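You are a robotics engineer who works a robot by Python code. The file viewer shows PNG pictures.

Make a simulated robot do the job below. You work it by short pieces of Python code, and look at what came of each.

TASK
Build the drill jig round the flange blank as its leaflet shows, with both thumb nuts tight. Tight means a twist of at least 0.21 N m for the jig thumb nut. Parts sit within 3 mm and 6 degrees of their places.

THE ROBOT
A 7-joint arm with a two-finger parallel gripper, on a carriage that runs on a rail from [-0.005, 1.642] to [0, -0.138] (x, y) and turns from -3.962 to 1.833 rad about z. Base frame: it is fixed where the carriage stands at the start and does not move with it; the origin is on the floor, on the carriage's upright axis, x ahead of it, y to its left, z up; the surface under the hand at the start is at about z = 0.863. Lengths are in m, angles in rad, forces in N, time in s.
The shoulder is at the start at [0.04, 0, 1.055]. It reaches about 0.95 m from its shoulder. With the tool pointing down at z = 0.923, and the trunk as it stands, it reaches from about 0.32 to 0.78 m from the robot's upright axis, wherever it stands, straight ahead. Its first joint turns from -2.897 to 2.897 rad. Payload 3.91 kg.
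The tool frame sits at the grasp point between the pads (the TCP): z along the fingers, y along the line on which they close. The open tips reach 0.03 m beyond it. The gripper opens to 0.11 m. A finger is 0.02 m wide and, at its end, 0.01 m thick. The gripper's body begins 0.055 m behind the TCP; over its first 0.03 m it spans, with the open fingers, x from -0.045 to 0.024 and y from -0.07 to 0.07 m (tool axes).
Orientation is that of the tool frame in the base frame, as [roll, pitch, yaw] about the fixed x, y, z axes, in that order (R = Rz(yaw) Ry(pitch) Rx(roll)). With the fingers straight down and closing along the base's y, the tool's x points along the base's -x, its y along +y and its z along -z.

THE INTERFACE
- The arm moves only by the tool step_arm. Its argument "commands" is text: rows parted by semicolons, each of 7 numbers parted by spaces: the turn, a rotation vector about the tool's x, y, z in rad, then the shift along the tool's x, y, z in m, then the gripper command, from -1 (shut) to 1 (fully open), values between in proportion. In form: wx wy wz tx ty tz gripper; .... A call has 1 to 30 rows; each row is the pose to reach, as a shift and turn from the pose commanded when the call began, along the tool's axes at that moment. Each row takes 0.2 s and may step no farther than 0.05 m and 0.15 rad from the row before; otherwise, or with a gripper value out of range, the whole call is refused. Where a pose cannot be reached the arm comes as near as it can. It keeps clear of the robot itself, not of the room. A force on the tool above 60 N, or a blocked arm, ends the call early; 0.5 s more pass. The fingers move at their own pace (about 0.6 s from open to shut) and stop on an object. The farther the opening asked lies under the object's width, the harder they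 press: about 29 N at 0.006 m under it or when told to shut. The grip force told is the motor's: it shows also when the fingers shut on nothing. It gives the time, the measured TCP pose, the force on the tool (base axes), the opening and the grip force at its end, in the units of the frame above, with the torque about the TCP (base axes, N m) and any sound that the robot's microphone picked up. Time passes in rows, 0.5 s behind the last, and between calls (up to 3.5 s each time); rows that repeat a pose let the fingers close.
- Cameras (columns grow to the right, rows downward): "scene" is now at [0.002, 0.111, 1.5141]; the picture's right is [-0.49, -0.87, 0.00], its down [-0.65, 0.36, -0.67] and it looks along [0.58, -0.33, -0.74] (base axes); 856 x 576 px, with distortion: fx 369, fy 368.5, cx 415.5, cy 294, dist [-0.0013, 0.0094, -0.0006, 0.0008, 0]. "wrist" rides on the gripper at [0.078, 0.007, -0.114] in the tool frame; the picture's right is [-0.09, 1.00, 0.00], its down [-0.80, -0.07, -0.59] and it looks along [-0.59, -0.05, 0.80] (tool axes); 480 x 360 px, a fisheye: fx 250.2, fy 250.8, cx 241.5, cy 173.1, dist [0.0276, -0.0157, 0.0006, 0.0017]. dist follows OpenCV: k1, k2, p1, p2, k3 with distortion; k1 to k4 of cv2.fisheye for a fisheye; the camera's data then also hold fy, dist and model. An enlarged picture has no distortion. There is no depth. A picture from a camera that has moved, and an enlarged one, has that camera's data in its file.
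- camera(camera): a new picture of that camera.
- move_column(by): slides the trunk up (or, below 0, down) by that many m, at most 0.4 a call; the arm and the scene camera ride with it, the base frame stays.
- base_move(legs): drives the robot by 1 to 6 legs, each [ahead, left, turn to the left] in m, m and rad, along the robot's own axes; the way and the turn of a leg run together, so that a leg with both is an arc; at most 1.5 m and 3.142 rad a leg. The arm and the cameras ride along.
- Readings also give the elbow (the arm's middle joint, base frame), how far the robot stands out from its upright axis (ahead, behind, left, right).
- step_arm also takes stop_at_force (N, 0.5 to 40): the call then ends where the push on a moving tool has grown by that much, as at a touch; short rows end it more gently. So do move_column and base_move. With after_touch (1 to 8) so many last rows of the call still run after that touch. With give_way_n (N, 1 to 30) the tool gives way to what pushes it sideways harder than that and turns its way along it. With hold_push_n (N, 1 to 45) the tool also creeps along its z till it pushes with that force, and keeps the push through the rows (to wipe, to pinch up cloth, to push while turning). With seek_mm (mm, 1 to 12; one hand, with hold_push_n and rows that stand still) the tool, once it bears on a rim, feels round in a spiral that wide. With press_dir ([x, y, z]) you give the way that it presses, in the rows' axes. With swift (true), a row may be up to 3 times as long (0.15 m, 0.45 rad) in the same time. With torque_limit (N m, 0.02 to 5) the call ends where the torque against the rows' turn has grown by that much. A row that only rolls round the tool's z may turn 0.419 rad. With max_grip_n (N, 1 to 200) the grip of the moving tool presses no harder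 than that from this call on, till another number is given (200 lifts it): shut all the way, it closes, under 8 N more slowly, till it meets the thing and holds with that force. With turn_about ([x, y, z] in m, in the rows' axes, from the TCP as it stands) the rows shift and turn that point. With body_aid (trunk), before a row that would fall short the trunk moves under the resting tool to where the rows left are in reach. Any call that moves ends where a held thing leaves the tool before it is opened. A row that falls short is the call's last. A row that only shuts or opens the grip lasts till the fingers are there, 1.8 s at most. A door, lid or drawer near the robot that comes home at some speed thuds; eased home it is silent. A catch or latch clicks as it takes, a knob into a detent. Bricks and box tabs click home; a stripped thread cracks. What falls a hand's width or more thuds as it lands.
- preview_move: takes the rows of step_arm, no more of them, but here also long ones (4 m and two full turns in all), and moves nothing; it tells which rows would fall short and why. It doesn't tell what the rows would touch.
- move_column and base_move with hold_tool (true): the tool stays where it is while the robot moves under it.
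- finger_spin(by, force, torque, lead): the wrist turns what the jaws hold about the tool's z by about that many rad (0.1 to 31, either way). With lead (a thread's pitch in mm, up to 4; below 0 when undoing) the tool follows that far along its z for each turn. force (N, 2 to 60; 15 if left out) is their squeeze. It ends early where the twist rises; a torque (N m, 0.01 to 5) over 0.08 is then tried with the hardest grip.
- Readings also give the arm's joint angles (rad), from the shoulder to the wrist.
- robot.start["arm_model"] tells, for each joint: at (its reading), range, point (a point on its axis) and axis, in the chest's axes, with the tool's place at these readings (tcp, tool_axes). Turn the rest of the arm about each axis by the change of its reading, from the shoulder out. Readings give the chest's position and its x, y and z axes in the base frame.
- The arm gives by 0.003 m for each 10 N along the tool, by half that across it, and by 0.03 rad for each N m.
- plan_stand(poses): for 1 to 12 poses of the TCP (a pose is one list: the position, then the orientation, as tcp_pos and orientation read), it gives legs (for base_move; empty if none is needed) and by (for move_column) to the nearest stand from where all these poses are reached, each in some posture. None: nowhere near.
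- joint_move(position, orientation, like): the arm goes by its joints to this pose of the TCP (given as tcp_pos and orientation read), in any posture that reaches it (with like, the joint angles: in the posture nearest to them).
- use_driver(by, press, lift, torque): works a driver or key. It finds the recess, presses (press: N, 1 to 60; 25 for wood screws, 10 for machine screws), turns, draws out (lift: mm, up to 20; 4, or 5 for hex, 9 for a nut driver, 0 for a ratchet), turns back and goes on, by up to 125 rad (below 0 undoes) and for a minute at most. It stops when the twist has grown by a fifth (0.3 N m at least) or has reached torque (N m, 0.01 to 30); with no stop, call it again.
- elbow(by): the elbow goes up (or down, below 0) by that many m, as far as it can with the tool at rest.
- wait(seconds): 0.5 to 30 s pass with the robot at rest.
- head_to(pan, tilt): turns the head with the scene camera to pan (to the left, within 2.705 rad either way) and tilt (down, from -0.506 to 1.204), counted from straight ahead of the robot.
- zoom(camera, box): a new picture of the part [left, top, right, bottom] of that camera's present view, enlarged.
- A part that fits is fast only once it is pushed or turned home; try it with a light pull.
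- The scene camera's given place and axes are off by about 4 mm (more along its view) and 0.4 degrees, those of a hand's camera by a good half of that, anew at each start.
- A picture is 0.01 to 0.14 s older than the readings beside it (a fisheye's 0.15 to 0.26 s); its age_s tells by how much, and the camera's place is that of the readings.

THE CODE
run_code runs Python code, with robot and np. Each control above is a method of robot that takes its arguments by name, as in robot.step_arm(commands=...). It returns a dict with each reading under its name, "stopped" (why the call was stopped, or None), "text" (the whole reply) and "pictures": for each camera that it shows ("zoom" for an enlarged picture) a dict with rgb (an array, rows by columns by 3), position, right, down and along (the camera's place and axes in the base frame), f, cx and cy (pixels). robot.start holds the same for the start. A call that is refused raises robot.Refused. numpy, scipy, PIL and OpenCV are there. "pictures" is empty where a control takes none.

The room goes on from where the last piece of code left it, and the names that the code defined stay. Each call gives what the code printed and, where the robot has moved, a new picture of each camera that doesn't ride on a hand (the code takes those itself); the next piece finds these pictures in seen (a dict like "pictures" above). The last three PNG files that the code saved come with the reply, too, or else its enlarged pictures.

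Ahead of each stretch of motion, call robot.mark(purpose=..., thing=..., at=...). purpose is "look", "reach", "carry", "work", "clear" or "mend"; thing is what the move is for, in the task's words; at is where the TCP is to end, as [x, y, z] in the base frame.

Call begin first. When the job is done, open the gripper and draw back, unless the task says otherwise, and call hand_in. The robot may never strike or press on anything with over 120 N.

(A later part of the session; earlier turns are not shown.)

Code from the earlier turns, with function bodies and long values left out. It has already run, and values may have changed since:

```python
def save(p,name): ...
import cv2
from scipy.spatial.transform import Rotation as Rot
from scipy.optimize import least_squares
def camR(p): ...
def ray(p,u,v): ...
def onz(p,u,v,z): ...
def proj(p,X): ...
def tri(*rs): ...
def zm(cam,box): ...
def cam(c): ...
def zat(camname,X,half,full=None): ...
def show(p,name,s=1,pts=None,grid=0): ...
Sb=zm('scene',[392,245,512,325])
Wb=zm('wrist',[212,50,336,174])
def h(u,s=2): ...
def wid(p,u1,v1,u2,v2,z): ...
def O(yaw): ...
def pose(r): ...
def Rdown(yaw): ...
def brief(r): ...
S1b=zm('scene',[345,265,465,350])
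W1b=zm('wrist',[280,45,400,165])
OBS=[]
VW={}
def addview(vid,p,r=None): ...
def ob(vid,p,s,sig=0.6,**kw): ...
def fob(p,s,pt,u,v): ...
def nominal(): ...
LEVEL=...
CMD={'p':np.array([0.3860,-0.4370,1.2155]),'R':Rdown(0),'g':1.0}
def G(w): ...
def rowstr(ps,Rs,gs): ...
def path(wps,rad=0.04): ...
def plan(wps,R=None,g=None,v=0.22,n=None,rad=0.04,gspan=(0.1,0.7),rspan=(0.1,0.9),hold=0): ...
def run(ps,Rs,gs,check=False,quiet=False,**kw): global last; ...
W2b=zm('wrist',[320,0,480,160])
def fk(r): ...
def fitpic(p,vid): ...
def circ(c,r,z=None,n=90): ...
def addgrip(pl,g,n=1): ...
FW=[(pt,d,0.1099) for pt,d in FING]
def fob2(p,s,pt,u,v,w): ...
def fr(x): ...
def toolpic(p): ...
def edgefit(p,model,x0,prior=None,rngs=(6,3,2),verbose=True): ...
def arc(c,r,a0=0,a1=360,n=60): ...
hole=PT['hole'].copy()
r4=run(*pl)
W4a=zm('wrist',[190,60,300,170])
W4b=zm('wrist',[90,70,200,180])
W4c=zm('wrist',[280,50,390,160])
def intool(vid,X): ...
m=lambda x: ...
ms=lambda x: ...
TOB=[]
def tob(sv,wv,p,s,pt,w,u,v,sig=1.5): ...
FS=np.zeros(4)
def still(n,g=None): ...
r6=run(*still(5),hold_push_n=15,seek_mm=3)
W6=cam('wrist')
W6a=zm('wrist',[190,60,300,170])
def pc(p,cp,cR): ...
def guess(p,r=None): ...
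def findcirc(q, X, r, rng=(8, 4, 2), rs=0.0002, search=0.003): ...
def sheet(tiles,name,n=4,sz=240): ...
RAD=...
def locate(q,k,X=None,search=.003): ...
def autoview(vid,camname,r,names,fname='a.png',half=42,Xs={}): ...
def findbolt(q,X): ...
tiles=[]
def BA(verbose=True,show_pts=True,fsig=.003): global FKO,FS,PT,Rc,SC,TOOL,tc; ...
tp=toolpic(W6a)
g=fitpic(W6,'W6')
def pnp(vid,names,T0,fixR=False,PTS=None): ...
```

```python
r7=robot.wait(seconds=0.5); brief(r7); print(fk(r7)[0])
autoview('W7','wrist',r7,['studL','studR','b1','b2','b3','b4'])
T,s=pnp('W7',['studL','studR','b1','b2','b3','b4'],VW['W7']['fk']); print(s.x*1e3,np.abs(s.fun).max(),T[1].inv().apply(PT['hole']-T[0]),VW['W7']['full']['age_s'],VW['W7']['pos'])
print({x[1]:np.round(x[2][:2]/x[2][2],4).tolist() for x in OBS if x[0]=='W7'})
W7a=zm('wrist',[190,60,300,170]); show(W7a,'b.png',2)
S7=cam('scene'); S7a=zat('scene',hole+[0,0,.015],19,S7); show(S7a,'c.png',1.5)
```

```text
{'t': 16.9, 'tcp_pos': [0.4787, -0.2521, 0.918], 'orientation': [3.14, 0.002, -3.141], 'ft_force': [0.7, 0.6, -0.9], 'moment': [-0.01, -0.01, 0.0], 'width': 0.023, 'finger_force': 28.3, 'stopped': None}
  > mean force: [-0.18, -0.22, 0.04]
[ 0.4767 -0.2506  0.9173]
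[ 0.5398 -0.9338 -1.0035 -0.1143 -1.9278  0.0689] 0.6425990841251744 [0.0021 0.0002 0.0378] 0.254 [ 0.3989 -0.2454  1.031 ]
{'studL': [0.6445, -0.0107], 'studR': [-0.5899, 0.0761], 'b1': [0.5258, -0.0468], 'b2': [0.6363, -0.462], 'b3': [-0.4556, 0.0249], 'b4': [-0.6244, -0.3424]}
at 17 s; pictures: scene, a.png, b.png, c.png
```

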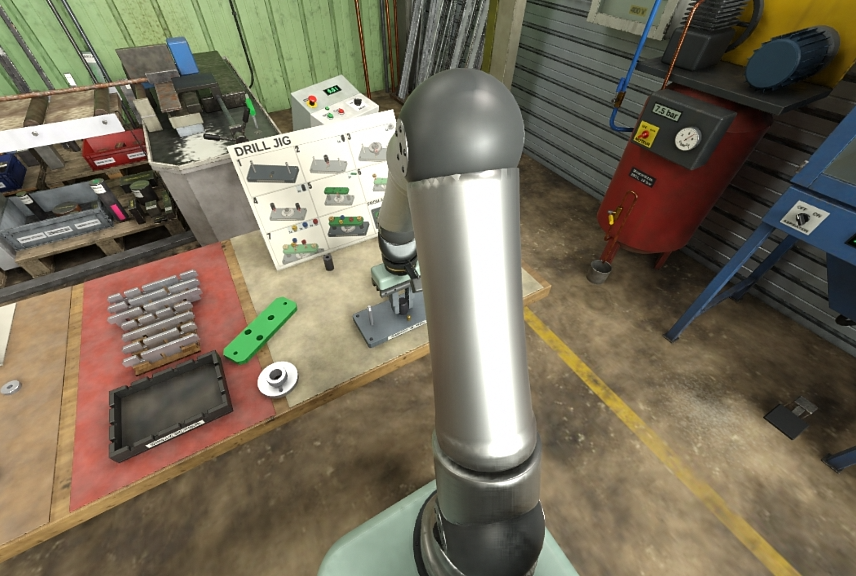

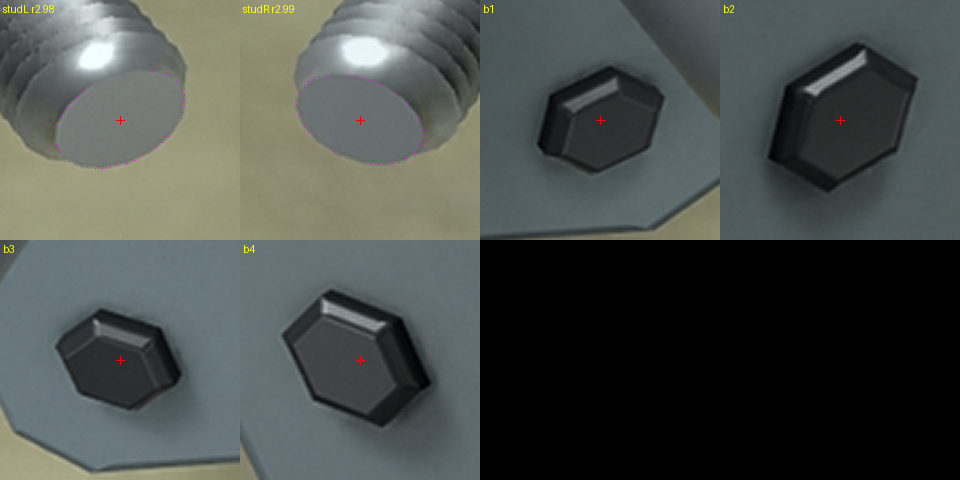

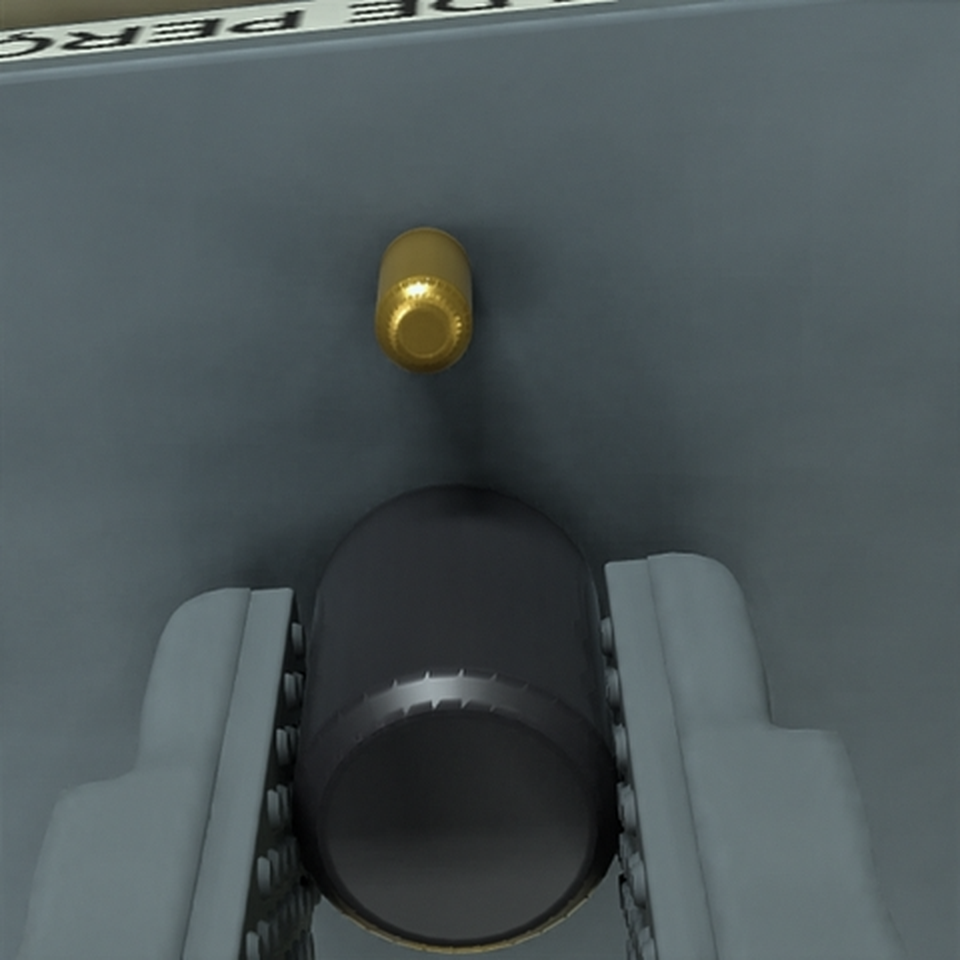

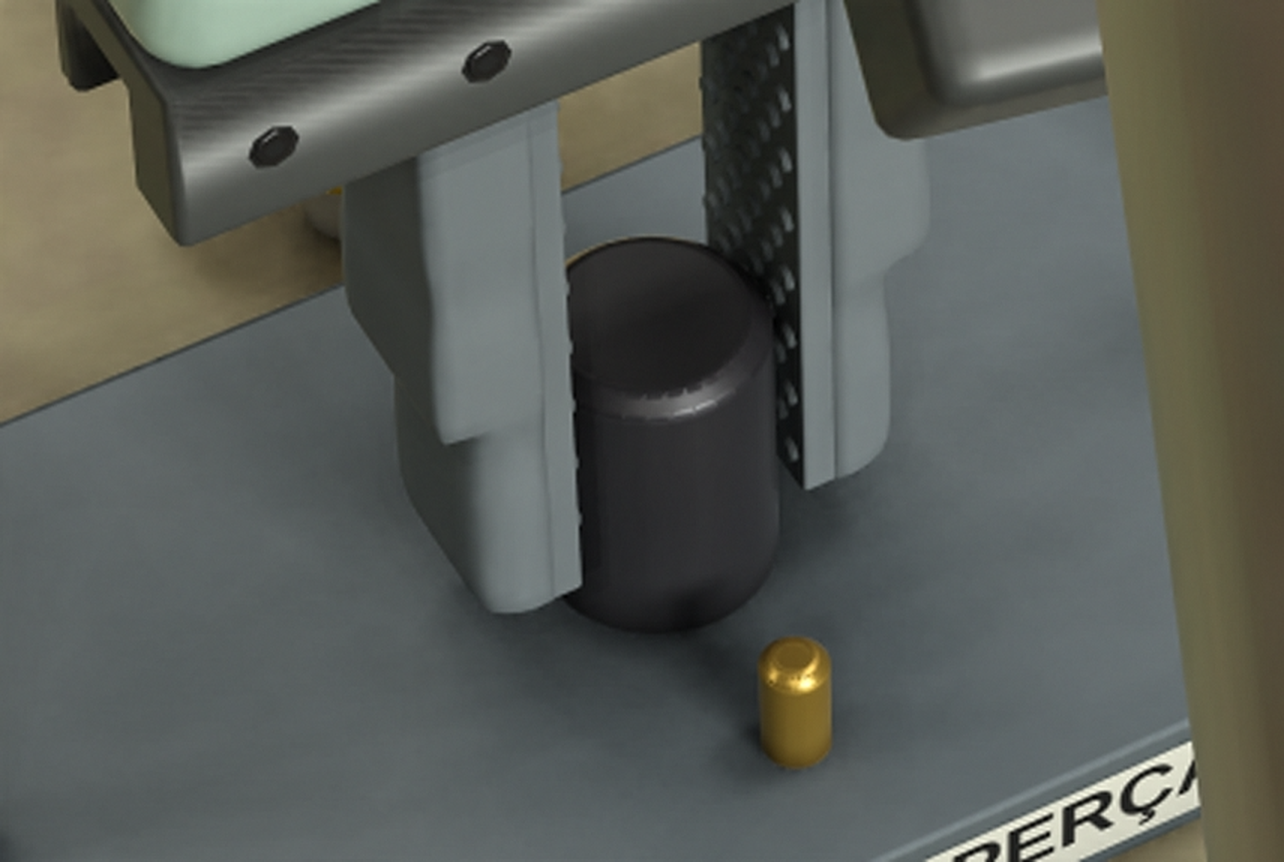

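```python
def BA(verbose=True,show_pts=True,fsig=.003):
    global PT,tc,Rc,TOOL,SC,FS,FKO
    tc0,Rc0,_=nominal()
    cnt={}
    for o in OBS: cnt.setdefault(o[1],set()).add(o[0])
    names=[k for k in cnt if len(cnt[k])>1]; obs=[o for o in OBS if o[1] in names]
    vids=list(VW); ni={k:i for i,k in enumerate(names)}; vi={k:i for i,k in enumerate(vids)}
    X0=np.array([PT[k] if k in PT else tri(*[(VW[o[0]]['pos'],VW[o[0]]['R'].apply(o[2])) for o in obs if o[1]==k])[0] for k in names])
    nv=len(vids); L=np.array([VW[k].get('loose',1.) for k in vids])[:,None]
    ov=np.array([vi[o[0]] for o in obs]);on=np.array([ni[o[1]] for o in obs]);od=np.array([o[2] for o in obs]);osig=np.array([o[3] for o in obs])
    isw=np.array([VW[k]['type']=='w' for k in vids]); hf=np.array(['fk' in VW[k] for k in vids])
    FP=np.array([VW[k]['fk'][0] for k in vids if 'fk' in VW[k]]); FR=Rot.from_quat([VW[k]['fk'][1].as_quat() for k in vids if 'fk' in VW[k]])
    P0=np.array([VW[k]['tp'] if VW[k]['type']=='w' else VW[k]['pos'] for k in vids]); R0=Rot.from_quat([(VW[k]['tR'] if VW[k]['type']=='w' else VW[k]['R']).as_quat() for k in vids])
    CP=np.array([VW[k]['pos'] for k in vids]); CR=Rot.from_quat([VW[k]['R'].as_quat() for k in vids])
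    fpt=np.array([f[0] for f in FW]);fd=np.array([f[1] for f in FW]);fw=np.array([f[2] for f in FW])
    def nz(c,k):
        c=c*np.c_[1+k,1+k,np.ones(len(c))]; return c/np.linalg.norm(c,axis=1)[:,None]
    def unpack(x):
        w=x[:6];s=x[6:12];fg=x[12:15];fs=x[15:17];fo=x[17:20];d=x[20:20+6*nv].reshape(nv,6);X=X0+x[20+6*nv:].reshape(-1,3)
        tc=tc0+w[:3];Rc=Rc0*Rot.from_rotvec(w[3:])
        tp=P0+d[:,:3];tR=Rot.from_rotvec(d[:,3:])*R0;M=tR.as_matrix()
        cp=np.where(isw[:,None],tp+M@tc,tp+M@s[:3]); cR=np.where(isw[:,None,None],M@Rc.as_matrix(),M@Rot.from_rotvec(s[3:]).as_matrix())
        return w,s,fg,fs,fo,d,X,tc,Rc,cp,cR,tp,tR
    def res(x):
        w,s,fg,fs,fo,d,X,tc,Rc,cp,cR,tp,tR=unpack(x)
        c=nz(np.einsum('ni,nij->nj',X[on]-cp[ov],cR[ov]),np.where(isw[ov],fs[0],fs[1]))
        R=[((c-od)/osig[:,None]).ravel(),w[:3]/.002,w[3:]/.006,s[:3]/.004,s[3:]/.007,fs/fsig]
        R+=[(d[:,:3]/.001/L).ravel(),(d[isw,3:]/.002).ravel(),(d[~isw,3:]/.001).ravel(),(((tp+tR.apply(tc0)-CP)/L)[isw]/.001).ravel(),((tR*Rc0*CR.inv()).as_rotvec()[isw]/.002).ravel()]
        R+=[((tp[hf]-FP-fo)/.0005/L[hf]).ravel(),((tR[np.where(hf)[0]]*FR.inv()).as_rotvec()/.0012).ravel(),fo/.002]
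        q=Rc.inv().apply(np.c_[fpt[:,0]*(.0095+fg[0]),fpt[:,1]*(fw/2+.0008+fg[1]),np.full(len(fw),.03+fg[2])]-tc)
        R.append(((nz(q,np.full(len(q),fs[0]))-fd)/.0008).ravel())
        R.append(fg/[.001,.001,.0003])
        for sv,wv,pt,wd,dd,sg in TOB:
            Y=tp[vi[wv]]+tR[vi[wv]].apply([pt[0]*(.0095+fg[0]),pt[1]*(wd/2+.0008+fg[1]),.03+fg[2]])
            R.append((nz(((Y-cp[vi[sv]])@cR[vi[sv]])[None],fs[1:2])[0]-dd)/sg)
        R.append([(X[ni[a],2]-X[ni[b],2])/.0002 for a,b in LEVEL if a in ni and b in ni])
        return np.concatenate(R)
    sol=least_squares(res,np.zeros(20+6*nv+3*len(names)),x_scale=.001,loss='soft_l1',f_scale=2.)
    w,s,fg,FS,FKO,d,X,tc,Rc,cp,cR,tp,tR=unpack(sol.x); PT.update(dict(zip(names,X))); SC=s
    TOOL={k:(tp[i],tR[i]) for i,k in enumerate(vids) if isw[i]}
    for i,k in enumerate(vids): VW[k]['fit']=(cp[i],Rot.from_matrix(cR[i]))
    if verbose:
        rr=sol.fun[:3*len(obs)].reshape(-1,3); e=np.linalg.norm(rr,axis=1)
        print('cost %.1f rms %.2f'%(sol.cost,np.sqrt((e**2).mean())),'worst',[(obs[i][0],obs[i][1],float(round(e[i],1))) for i in np.argsort(-e)[:4]])
        print('wrist',w,'scene',s,'fg',fg,'fs',FS,'fko',FKO,'studs %.4f'%np.linalg.norm(PT['studL']-PT['studR']))
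        for k in [k for k in vids if 'fk' in VW[k]][-6:]: print(k,'tool',TOOL[k][0],'-fk mm',(TOOL[k][0]-VW[k]['fk'][0])*1e3,'rot',(TOOL[k][1]*VW[k]['fk'][1].inv()).as_rotvec()*1e3)
        if show_pts: print({k:np.round(PT[k],4).tolist() for k in names})
VW['W2']['loose']=8;VW['W4']['loose']=8;VW['W1']['loose']=1.5
TOB.clear(); addview('S7',S7)
ob('S7',S7a,1.5,1.5,dowel=(795,654))
for k,z in (('studL',zat('scene',PT['studL'],19,guess(S7))),('b2',zat('scene',PT['b2'],19,guess(S7))),('b1',zat('scene',PT['b1'],19,guess(S7)))):
    uv,t=locate(guess(z),k,search=.0015); ob('S7',z,1,1,**{k:uv})
tob('S7','W7',S7a,1.5,(1,-1),.023,806,490);tob('S7','W7',S7a,1.5,(1,1),.023,582,586)
OBS[:]=[o for o in OBS if not(o[0] in('W4','W6') and o[1]=='dowel')]
ob('W4',W4a,2,1.2,dowel=(406,256)); ob('W7',W7a,2,1.2,dowel=(424,332))
BA()
print('hole in tool W7',intool('W7',PT['hole']),'pin in tool',intool('W3',PT['pin']))
tp=toolpic(W7a)
for zt_ in (.004,.005,.0067): a,b=onz(tp,h(454),h(673),zt_+.002),onz(tp,h(463),h(954),zt_+.002); print(zt_,(a+b)/2,np.linalg.norm(a-b))
```

```text
cost 36.1 rms 0.51 worst [('W0', 'dowel', 2.5), ('W1', 'dowel', 1.8), ('W4', 'dowel', 1.3), ('S0', 'studR', 1.3)]
wrist [ 0.0002  0.     -0.0025 -0.0026 -0.0042 -0.0023] scene [ 0.0006  0.0013 -0.0016  0.004  -0.0015  0.0019] fg [ 0.0001 -0.      0.    ] fs [ 0.0001 -0.0007] fko [ 0.0007 -0.0005  0.0002] studs 0.1516
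W1 tool [ 0.3864 -0.4377  1.2158] -fk mm [ 0.6716 -1.2236  0.1373] rot [-1.0658 -1.2223 -0.0815]
W2 tool [ 0.6535 -0.4761  0.9629] -fk mm [-0.3324 -0.2446  2.0927] rot [ 0.5798 -0.8655 -0.2705]
W3 tool [ 0.6576 -0.4735  0.9154] -fk mm [ 0.7708 -0.0526  0.1787] rot [-0.3197 -1.065   0.7445]
W4 tool [ 0.4753 -0.2496  0.9429] -fk mm [-0.0454 -0.8687  3.0748] rot [ 0.2955  0.0383 -0.3534]
W6 tool [ 0.4775 -0.2517  0.9176] -fk mm [ 0.9619 -0.2352  0.3278] rot [-0.3117 -1.4948  1.674 ]
W7 tool [ 0.4773 -0.2517  0.9174] -fk mm [ 0.5605 -1.1269  0.1383] rot [-0.0553 -1.5047  0.1928]
{'studL': [0.4756, -0.1756, 0.9377], 'studR': [0.4759, -0.3272, 0.9378], 'dowel': [0.4468, -0.2516, 0.8919], 'yel': [0.5436, -0.2525, 0.8868], 'nut1': [0.6009, -0.2481, 0.8798], 'blue': [0.5952, -0.3869, 0.8868], 'flhub': [0.4487, 0.0387, 0.8875], 'flhole': [0.4204, 0.0404, 0.873], 'pl1': [0.5477, 0.0986, 0.8749], 'pla': [0.5622, 0.0461, 0.8749], 'plb': [0.5899, 0.0642, 0.8749], 'plc': [0.605, 0.0111, 0.8749], 'pl2': [0.6307, -0.0282, 0.8749], 'pin': [0.6556, -0.475, 0.9097], 'r1': [0.7008, -0.4657, 0.8787], 'r2': [0.7007, -0.4257, 0.8787], 'r3': [0.7006, -0.3858, 0.8787], 'r4': [0.7001, -0.3406, 0.879], 'red': [0.4676, -0.524, 0.8868], 'nut2': [0.4705, -0.4701, 0.8798], 'sp2': [0.5267, -0.4298, 0.9009], 'sp1': [0.7038, -0.1619, 0.9009], 'b4': [0.4402, -0.3453, 0.8793], 'b3': [0.512, -0.3453, 0.8793], 'b2': [0.4398, -0.1577, 0.8792], 'b1': [0.5116, -0.1576, 0.8793], 'hole': [0.4756, -0.2514, 0.8789]}
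hole in tool W7 [0.0017 0.0002 0.0385] pin in tool [ 0.0019 -0.0015  0.0057]
0.004 [0.0018 0.0002 0.006 ] 0.023516677805939194
0.005 [0.0012 0.0001 0.007 ] 0.023708990957809713
0.0067 [0.0002 0.     0.0087] 0.024035923315989607
at 17 s; pictures: 117_zoom.png, 118_zoom.png, 119_zoom.png
```

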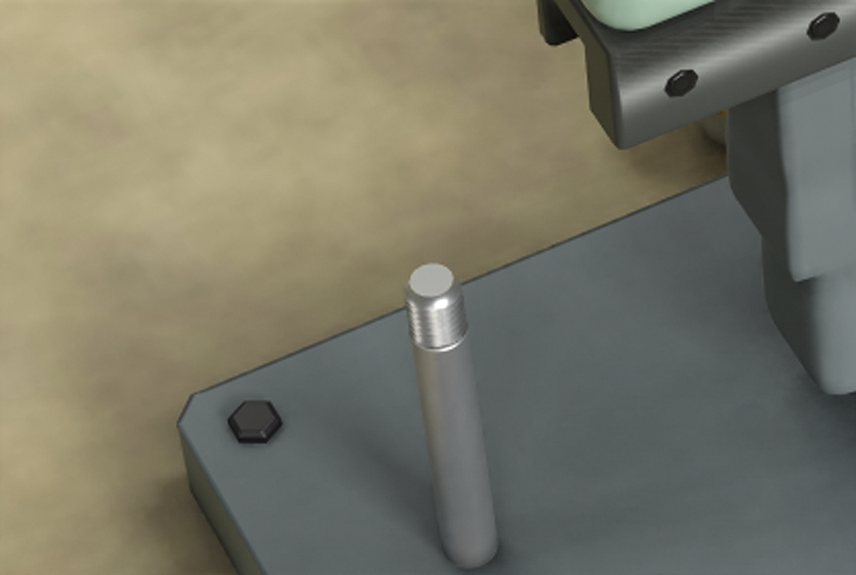

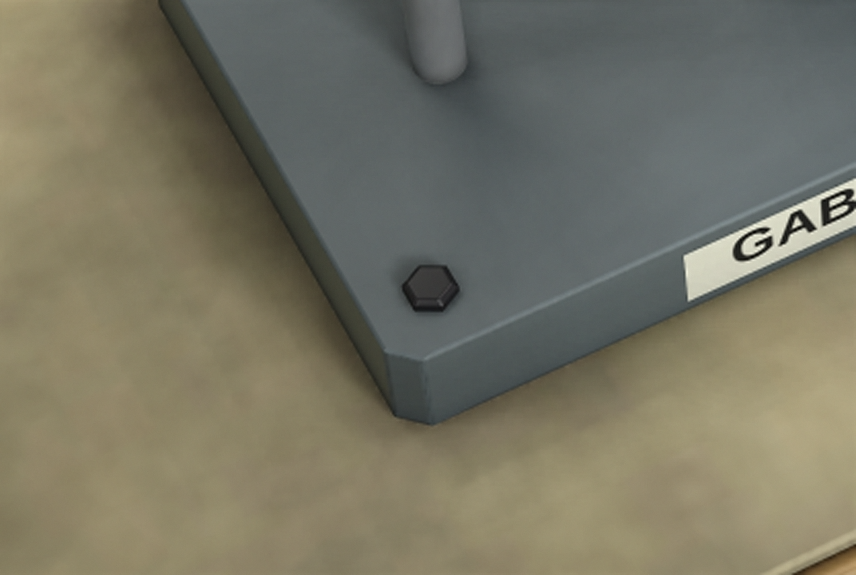

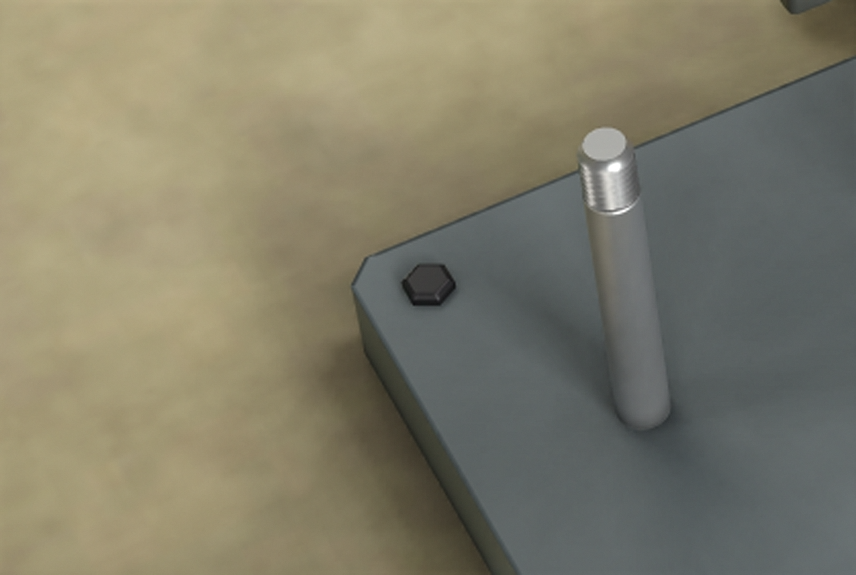

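```python
def cat(*pls): return [sum((list(p[i]) for p in pls),[]) for i in range(3)]
def planfrom(prev,*a,**k):
    keep=dict(CMD); CMD.update(p=np.array(prev[0][-1]),R=prev[1][-1],g=prev[2][-1])
    try: return plan(*a,**k)
    finally: CMD.update(keep)
CMD.update(p=TOOL['W7'][0].copy(),R=TOOL['W7'][1])
c=CMD['p'].copy(); fl=PT['flhub'].copy()
yaw_f=np.arctan2(*(PT['flhole']-PT['flhub'])[[1,0]])-np.radians(180.12); print(np.degrees(yaw_f))
robot.mark(purpose='clear',thing='locating pin',at=[c[0],c[1],.985])
r=run(*still(1,G(.045)))
robot.mark(purpose='reach',thing='flange blank',at=[fl[0],fl[1],.906])
pl=plan([[c[0],c[1],.995],[fl[0],fl[1],.995],[fl[0],fl[1],.906]],R=Rdown(yaw_f),g=G(.062),rad=.05,gspan=(.3,.6),rspan=(.25,.75),hold=2)
print(len(pl[0]),np.round(np.array(pl[0]),3))
r8=run(*pl)
W8=cam('wrist'); W8a=zm('wrist',[170,50,320,200]); show(W8a,'a.png',2); print(fk(r8)[0])
```

```text
-3.613373797757904
{'t': 17.4, 'tcp_pos': [0.4786, -0.252, 0.9181], 'orientation': [3.14, 0.002, -3.141], 'ft_force': [0.3, -0.5, 0.3], 'moment': [-0.02, 0.01, -0.02], 'width': 0.0448, 'finger_force': 0.1, 'stopped': None}
  > mean force: [0.42, -0.36, 0.1]
  > joints allow a turn about the tool's z of: [4.189, -3.665]
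  meas-cmd mm [ 1.2953 -0.3204  0.6539] rot mrad [-0.0746 -1.0478 -0.0846]
17 [[ 0.477 -0.252  0.923]
 [ 0.477 -0.252  0.938]
 [ 0.477 -0.25   0.961]
 [ 0.476 -0.235  0.986]
 [ 0.472 -0.202  0.995]
 [ 0.469 -0.163  0.995]
 [ 0.465 -0.122  0.995]
 [ 0.46  -0.08   0.995]
 [ 0.456 -0.039  0.995]
 [ 0.453 -0.     0.994]
 [ 0.45   0.03   0.978]
 [ 0.449  0.039  0.95 ]
 [ 0.449  0.039  0.926]
 [ 0.449  0.039  0.911]
 [ 0.449  0.039  0.906]
 [ 0.449  0.039  0.906]
 [ 0.449  0.039  0.906]]
{'t': 20.9, 'tcp_pos': [0.4494, 0.0382, 0.905], 'orientation': [-3.141, -0.002, 3.078], 'ft_force': [0.0, -0.3, -0.7], 'moment': [0.01, -0.03, 0.01], 'width': 0.0621, 'finger_force': 0.1, 'stopped': None}
  > mean force: [-0.51, -0.02, -0.19]
  > joints allow a turn about the tool's z of: [3.491, -4.363]
  meas-cmd mm [ 0.6835 -0.5057 -1.    ] rot mrad [-0.4649  2.0335 -0.5268]
[0.4493 0.0392 0.9048]
at 21 s; pictures: scene, a.png
```

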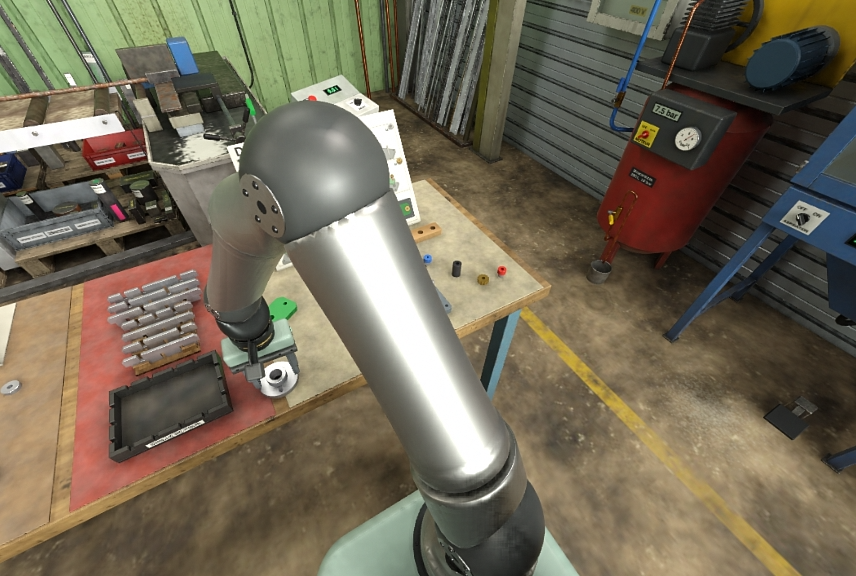

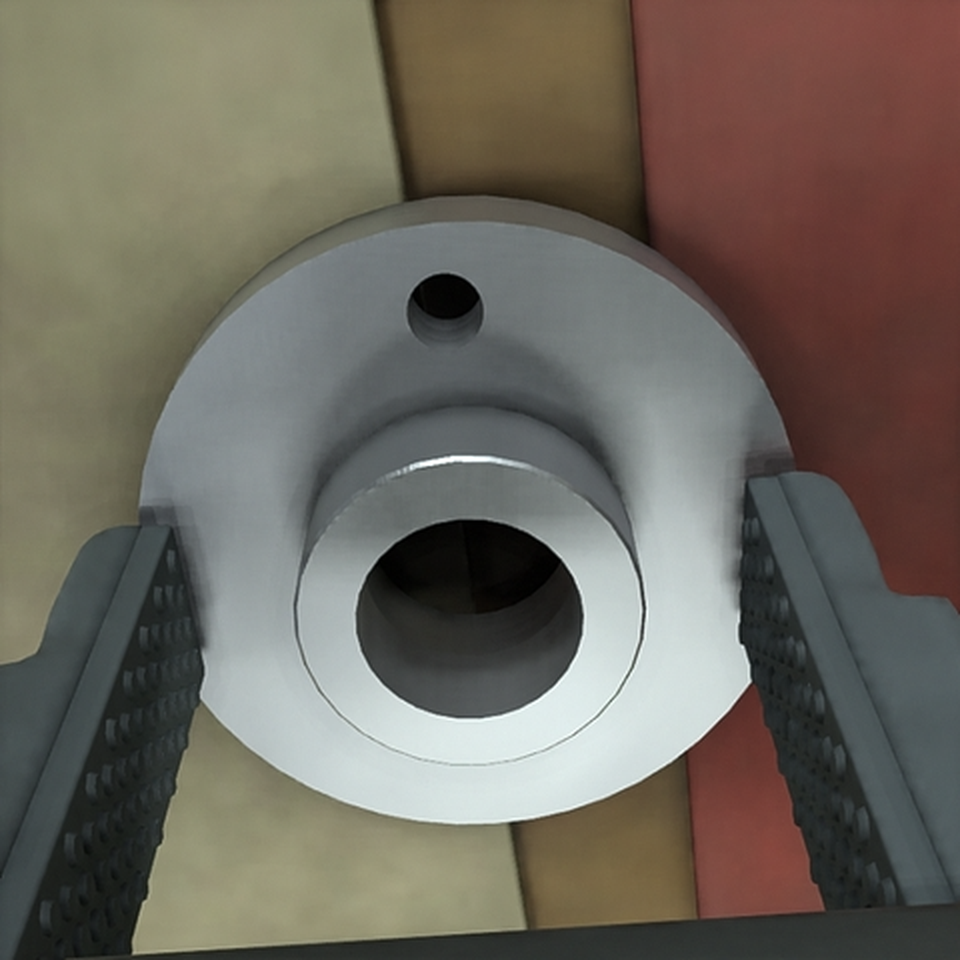

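```python
RAD.update(flhub=.0123,flhole=.004,pl1=.0045,pla=.0073,plb=.0073,plc=.0073)
g=guess(W8,r8); print({k:proj(g,PT[k])[0].round() for k in('flhub','flhole','pl1','pla','plb','plc','pl2','studL','b1','b2')})
show(W8,'b.png',2)
autoview('W8','wrist',r8,['flhub','flhole'],half=50)
BA(show_pts=False)
print(intool('W8',PT['flhub']),intool('W8',PT['flhole']))
r9=run(*still(2,G(.028)))
W9=cam('wrist'); W9a=zm('wrist',[170,50,320,200]); show(W9a,'c.png',2); print(fk(r9)[0])
```

```text
{'flhub': array([242., 145.]), 'flhole': array([238.,  93.]), 'pl1': array([324., 225.]), 'pla': array([268., 242.]), 'plb': array([288., 256.]), 'plc': array([239., 269.]), 'pl2': array([209., 282.]), 'studL': array([  6., 241.]), 'b1': array([ 65., 223.]), 'b2': array([ 28., 167.])}
cost 37.6 rms 0.51 worst [('W0', 'dowel', 2.5), ('W1', 'dowel', 1.8), ('W4', 'dowel', 1.3), ('W0', 'pin', 1.3)]
wrist [ 0.0001 -0.0001 -0.0025 -0.0024 -0.0038 -0.0024] scene [ 0.0007  0.0013 -0.0026  0.0037 -0.0016  0.0017] fg [ 0.0001 -0.      0.0001] fs [-0.0005 -0.0008] fko [ 0.0006 -0.0006  0.0002] studs 0.1518
W2 tool [ 0.6535 -0.4762  0.9628] -fk mm [-0.3087 -0.3409  2.0268] rot [ 0.5957 -0.8612 -0.2616]
W3 tool [ 0.6575 -0.4735  0.9154] -fk mm [ 0.6794 -0.123   0.1715] rot [-0.2908 -1.0568  0.7516]
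W4 tool [ 0.4752 -0.2495  0.9429] -fk mm [-0.219  -0.7914  3.0225] rot [ 0.3374  0.0604 -0.3356]
W6 tool [ 0.4773 -0.2516  0.9176] -fk mm [ 0.7797 -0.1584  0.2571] rot [-0.2448 -1.4496  1.72  ]
W7 tool [ 0.4771 -0.2516  0.9174] -fk mm [ 0.378  -1.0479  0.0656] rot [-0.0042 -1.4593  0.2234]
W8 tool [0.4498 0.0383 0.905 ] -fk mm [ 0.5095 -0.8587  0.2326] rot [-0.0662 -1.0325  0.1493]
[0.0013 0.0008 0.0177] [0.0298 0.0007 0.0323]
{'t': 21.7, 'tcp_pos': [0.4493, 0.0384, 0.9052], 'orientation': [3.14, -0.004, 3.078], 'ft_force': [-1.3, 0.9, -0.3], 'moment': [-0.1, -0.01, 0.02], 'width': 0.038, 'finger_force': 28.2, 'stopped': None}
  > mean force: [-0.54, 0.48, 0.44]
  > joints allow a turn about the tool's z of: [3.491, -4.363]
  meas-cmd mm [ 0.5835 -0.3057 -0.8   ] rot mrad [ 1.8426  3.8912 -0.5306]
[0.4489 0.0403 0.9048]
at 22 s; pictures: scene, b.png, a.png, c.png
```

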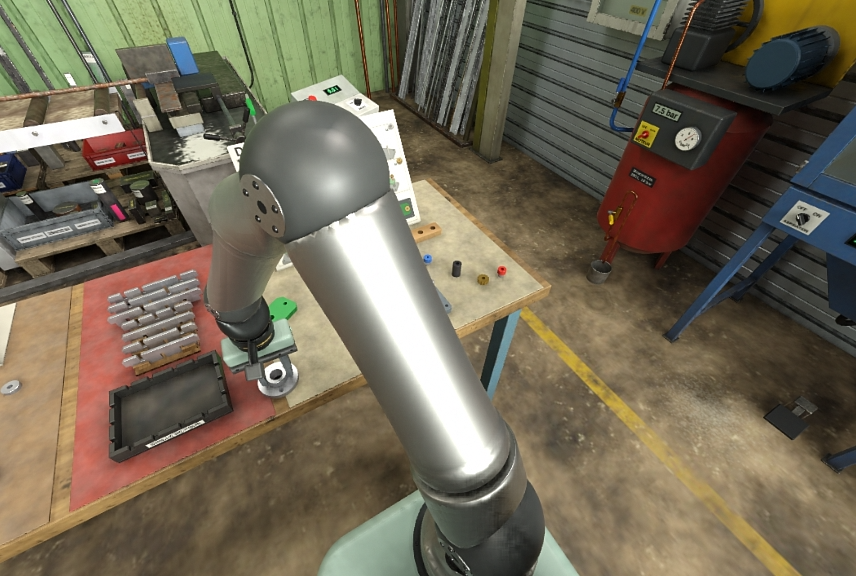

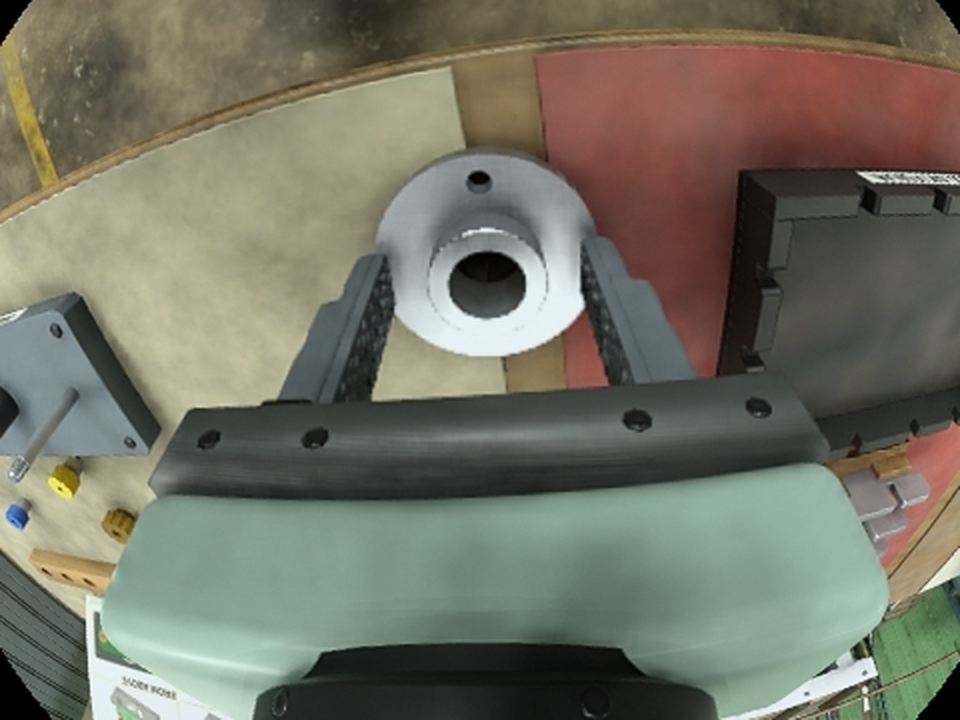

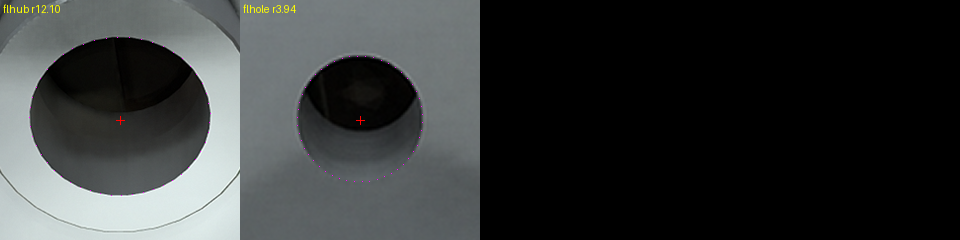

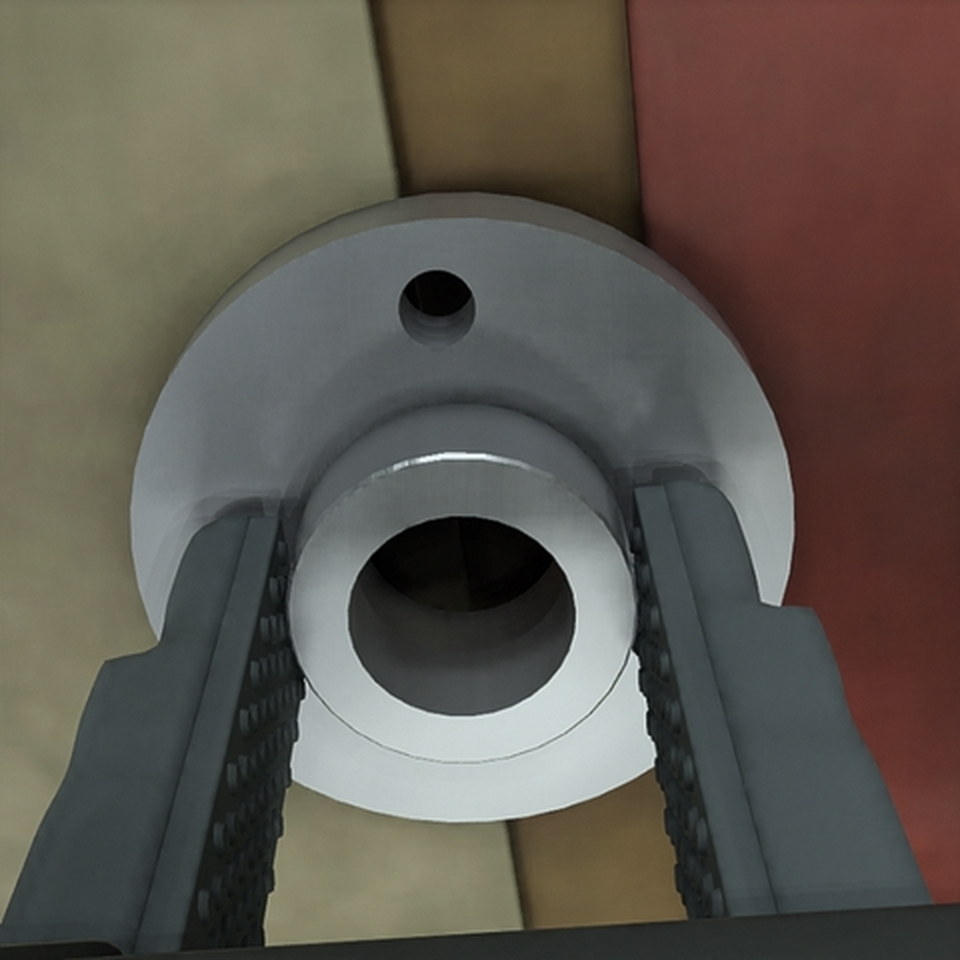

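```python
tp=toolpic(W9a)
RAD.update(flhub=.0121,flhole=.00395)
def flfit(tp):
    _,a=findcirc(tp,np.array([.0015,0,.0177]),.0121,search=.0015); _,b=findcirc(tp,np.array([.030,0,.0323]),.00395,search=.0015)
    print('bore',a,'hole',b,'angle',np.degrees(np.arctan2(b[1]-a[1],b[0]-a[0])),'dist',np.hypot(b[1]-a[1],b[0]-a[0])); return a,b
a,b=flfit(tp)
ang=np.arctan2(b[1]-a[1],b[0]-a[0])  # in tool frame (z down)
yaw=np.radians(.1)+ang
Rt=Rdown(yaw); print('dowel dir',np.degrees(np.arctan2(*Rt.apply([b[0]-a[0],b[1]-a[1],0])[[1,0]])))
hole=PT['hole'].copy(); t=hole-Rt.apply([a[0],a[1],0]); t[2]=.9600
off=np.array([.0006,-.0005,-.0006]); t=t-off
c=CMD['p'].copy()
robot.mark(purpose='carry',thing='flange blank',at=[t[0],t[1],.921])
pl=plan([[c[0],c[1],1.005],[t[0],t[1],1.005],t],R=Rt,rad=.045,rspan=(.25,.75),hold=3)
print(np.round(np.array(pl[0]),3))
r10=run(*pl)
W10=cam('wrist'); show(W10,'b.png',2)
autoview('W10','wrist',r10,['studL','studR','b2','b4','b3'])
W10a=zm('wrist',[170,50,320,200]); flfit(toolpic(W10a))
S10=cam('scene'); S10a=zat('scene',hole+[0,0,.03],30,S10); show(S10a,'c.png'); print(fk(r10)[0])
```

```text
bore [ 0.0017 -0.0001  0.0121] hole [ 0.0302 -0.0001  0.0039] angle -0.14568562945178748 dist 0.028490287973110505
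dowel dir -179.9
[[ 0.449  0.039  0.912]
 [ 0.449  0.039  0.928]
 [ 0.449  0.039  0.954]
 [ 0.449  0.034  0.985]
 [ 0.452  0.003  1.004]
 [ 0.456 -0.038  1.005]
 [ 0.46  -0.08   1.005]
 [ 0.464 -0.123  1.005]
 [ 0.468 -0.164  1.005]
 [ 0.472 -0.201  1.005]
 [ 0.475 -0.233  1.001]
 [ 0.476 -0.25   0.983]
 [ 0.477 -0.251  0.966]
 [ 0.477 -0.251  0.961]
 [ 0.477 -0.251  0.961]
 [ 0.477 -0.251  0.961]
 [ 0.477 -0.251  0.961]]
{'t': 25.2, 'tcp_pos': [0.478, -0.2498, 0.9609], 'orientation': [3.139, -0.007, 3.14], 'ft_force': [-0.2, -0.7, -4.6], 'moment': [-0.01, 0.01, -0.02], 'width': 0.038, 'finger_force': 27.9, 'stopped': None}
  > mean force: [0.07, 0.24, -3.69]
  > joints allow a turn about the tool's z of: [4.189, -3.665]
  meas-cmd mm [1.4528 0.9553 0.3   ] rot mrad [ 2.601   6.9969 -0.8044]
bore [ 0.0017 -0.      0.0121] hole [ 0.0302 -0.0001  0.0039] angle -0.1633221778560106 dist 0.02850627215163175
[ 0.4767 -0.2499  0.9609]
at 25 s; pictures: scene, b.png, a.png, c.png
```

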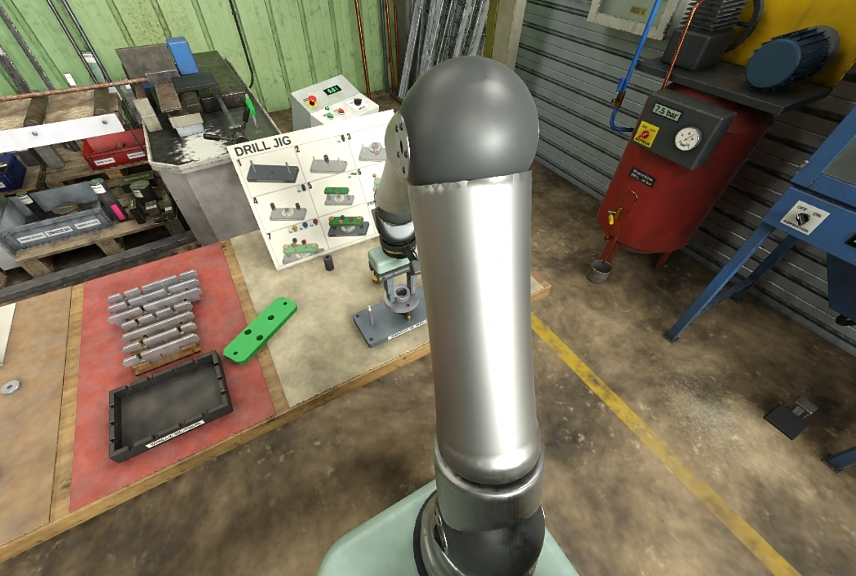

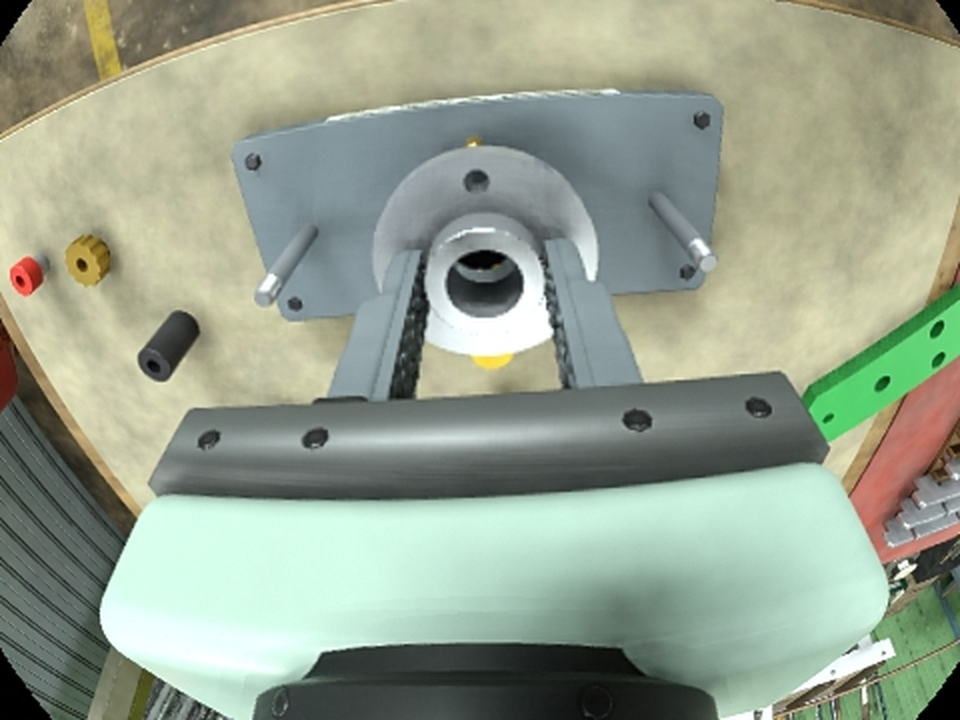

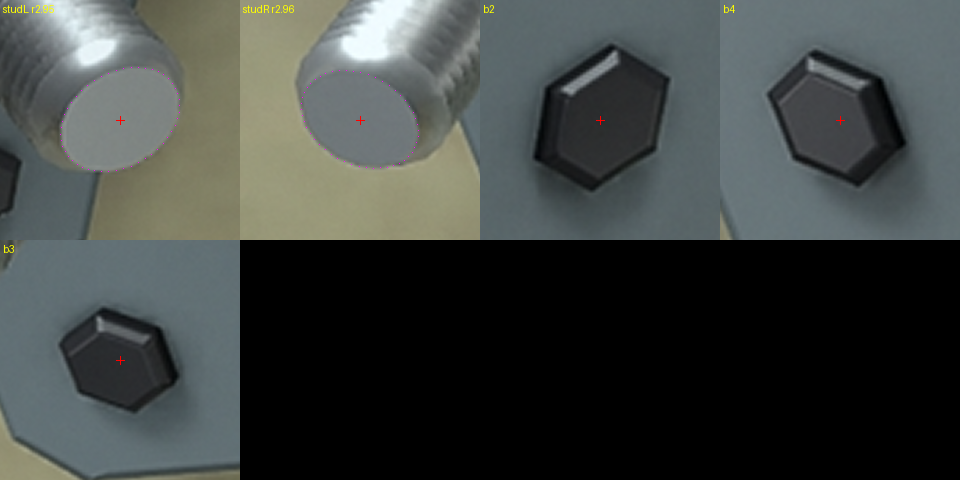

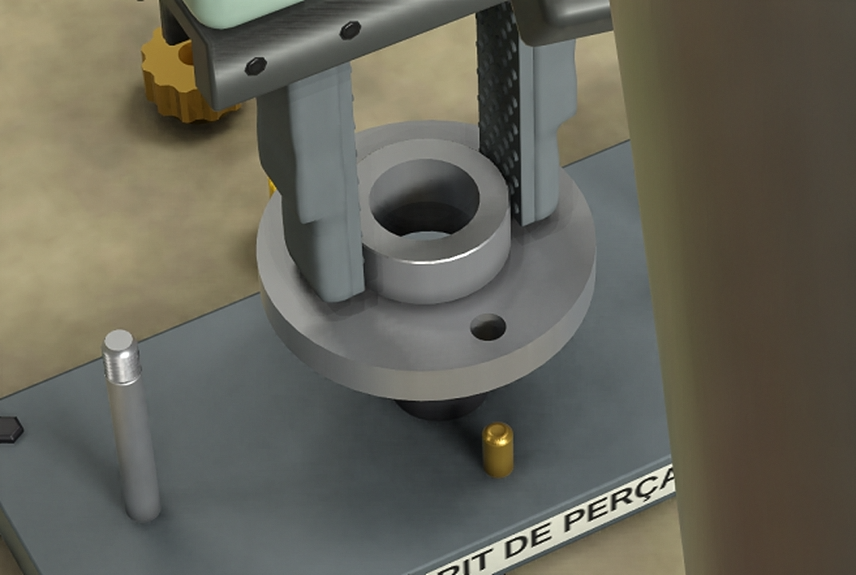

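```python
JIG=['studL','studR','b1','b2','b3','b4']
T,s=pnp('W10',JIG,VW['W10']['fk']); print(s.x*1e3,np.abs(s.fun).max(),T[0],'rot err',(T[1]*CMD['R'].inv()).as_rotvec()*1e3,'fk rot',(VW['W10']['fk'][1]*CMD['R'].inv()).as_rotvec()*1e3)
bore=T[0]+T[1].apply([.0017,0,.0424]); dh=T[0]+T[1].apply([.0302,-.0001,.0424])
print('bore',bore,'to go',(PT['hole']-bore)*1e3,'dowel',(PT['dowel']-dh)*1e3)
```

```text
[ 0.4071 -0.0801  0.1855  0.5967 -1.1285 -0.2287] 0.3761826355402867 [ 0.4771 -0.2499  0.9611] rot err [ 3.5633  3.4517 -0.6851] fk rot [ 2.9659  4.5805 -0.4595]
bore [ 0.4753 -0.2498  0.9187] to go [  0.2065  -1.5223 -39.9715] dowel [ -0.0826  -1.6497 -27.0599]
at 25 s; pictures: none, as the robot has not moved
```

```python
c=CMD['p'].copy(); d=np.array([0.0002,-.0013,0]); Rn=Rot.from_rotvec([-.003,-.003,0])*CMD['R']
ps=[c+d*.7+[0,0,-.0015],c+d+[0,0,-.004]]+[c+d+[0,0,-z] for z in np.arange(.008,.0441,.0045)]
r11=run(ps,[Rn]*len(ps),[CMD['g']]*len(ps),stop_at_force=10)
W11=cam('wrist'); W11a=zm('wrist',[170,50,320,200]); show(W11a,'b.png',2)
S11=cam('scene'); S11a=zat('scene',hole+[0,0,.015],26,S11); show(S11a,'c.png'); print(fk(r11)[0],W11['position'])
```

```text
{'t': 28.2, 'tcp_pos': [0.4758, -0.2509, 0.9214], 'orientation': [-3.14, 0.002, 3.14], 'ft_force': [0.6, -0.8, -2.7], 'moment': [0.03, -0.03, 0.0], 'width': 0.038, 'finger_force': 28.7, 'stopped': "stopped in row 11: the force on the tool changed by as much as was asked; the commanded pose now lies on the row's line, as far along as the tool got"}
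  > joints allow a turn about the tool's z of: [4.189, -3.665]
  > stopped in row 11: the force on the tool changed by as much as was asked; the commanded pose now lies on the row's line, as far along as the tool got
  meas-cmd mm [-0.9472  1.1553  4.8   ] rot mrad [ 1.4062  1.0007 -0.7963]
[ 0.4755 -0.2509  0.9207] [ 0.3998 -0.2445  1.0341]
at 28 s; pictures: scene, b.png, c.png
```

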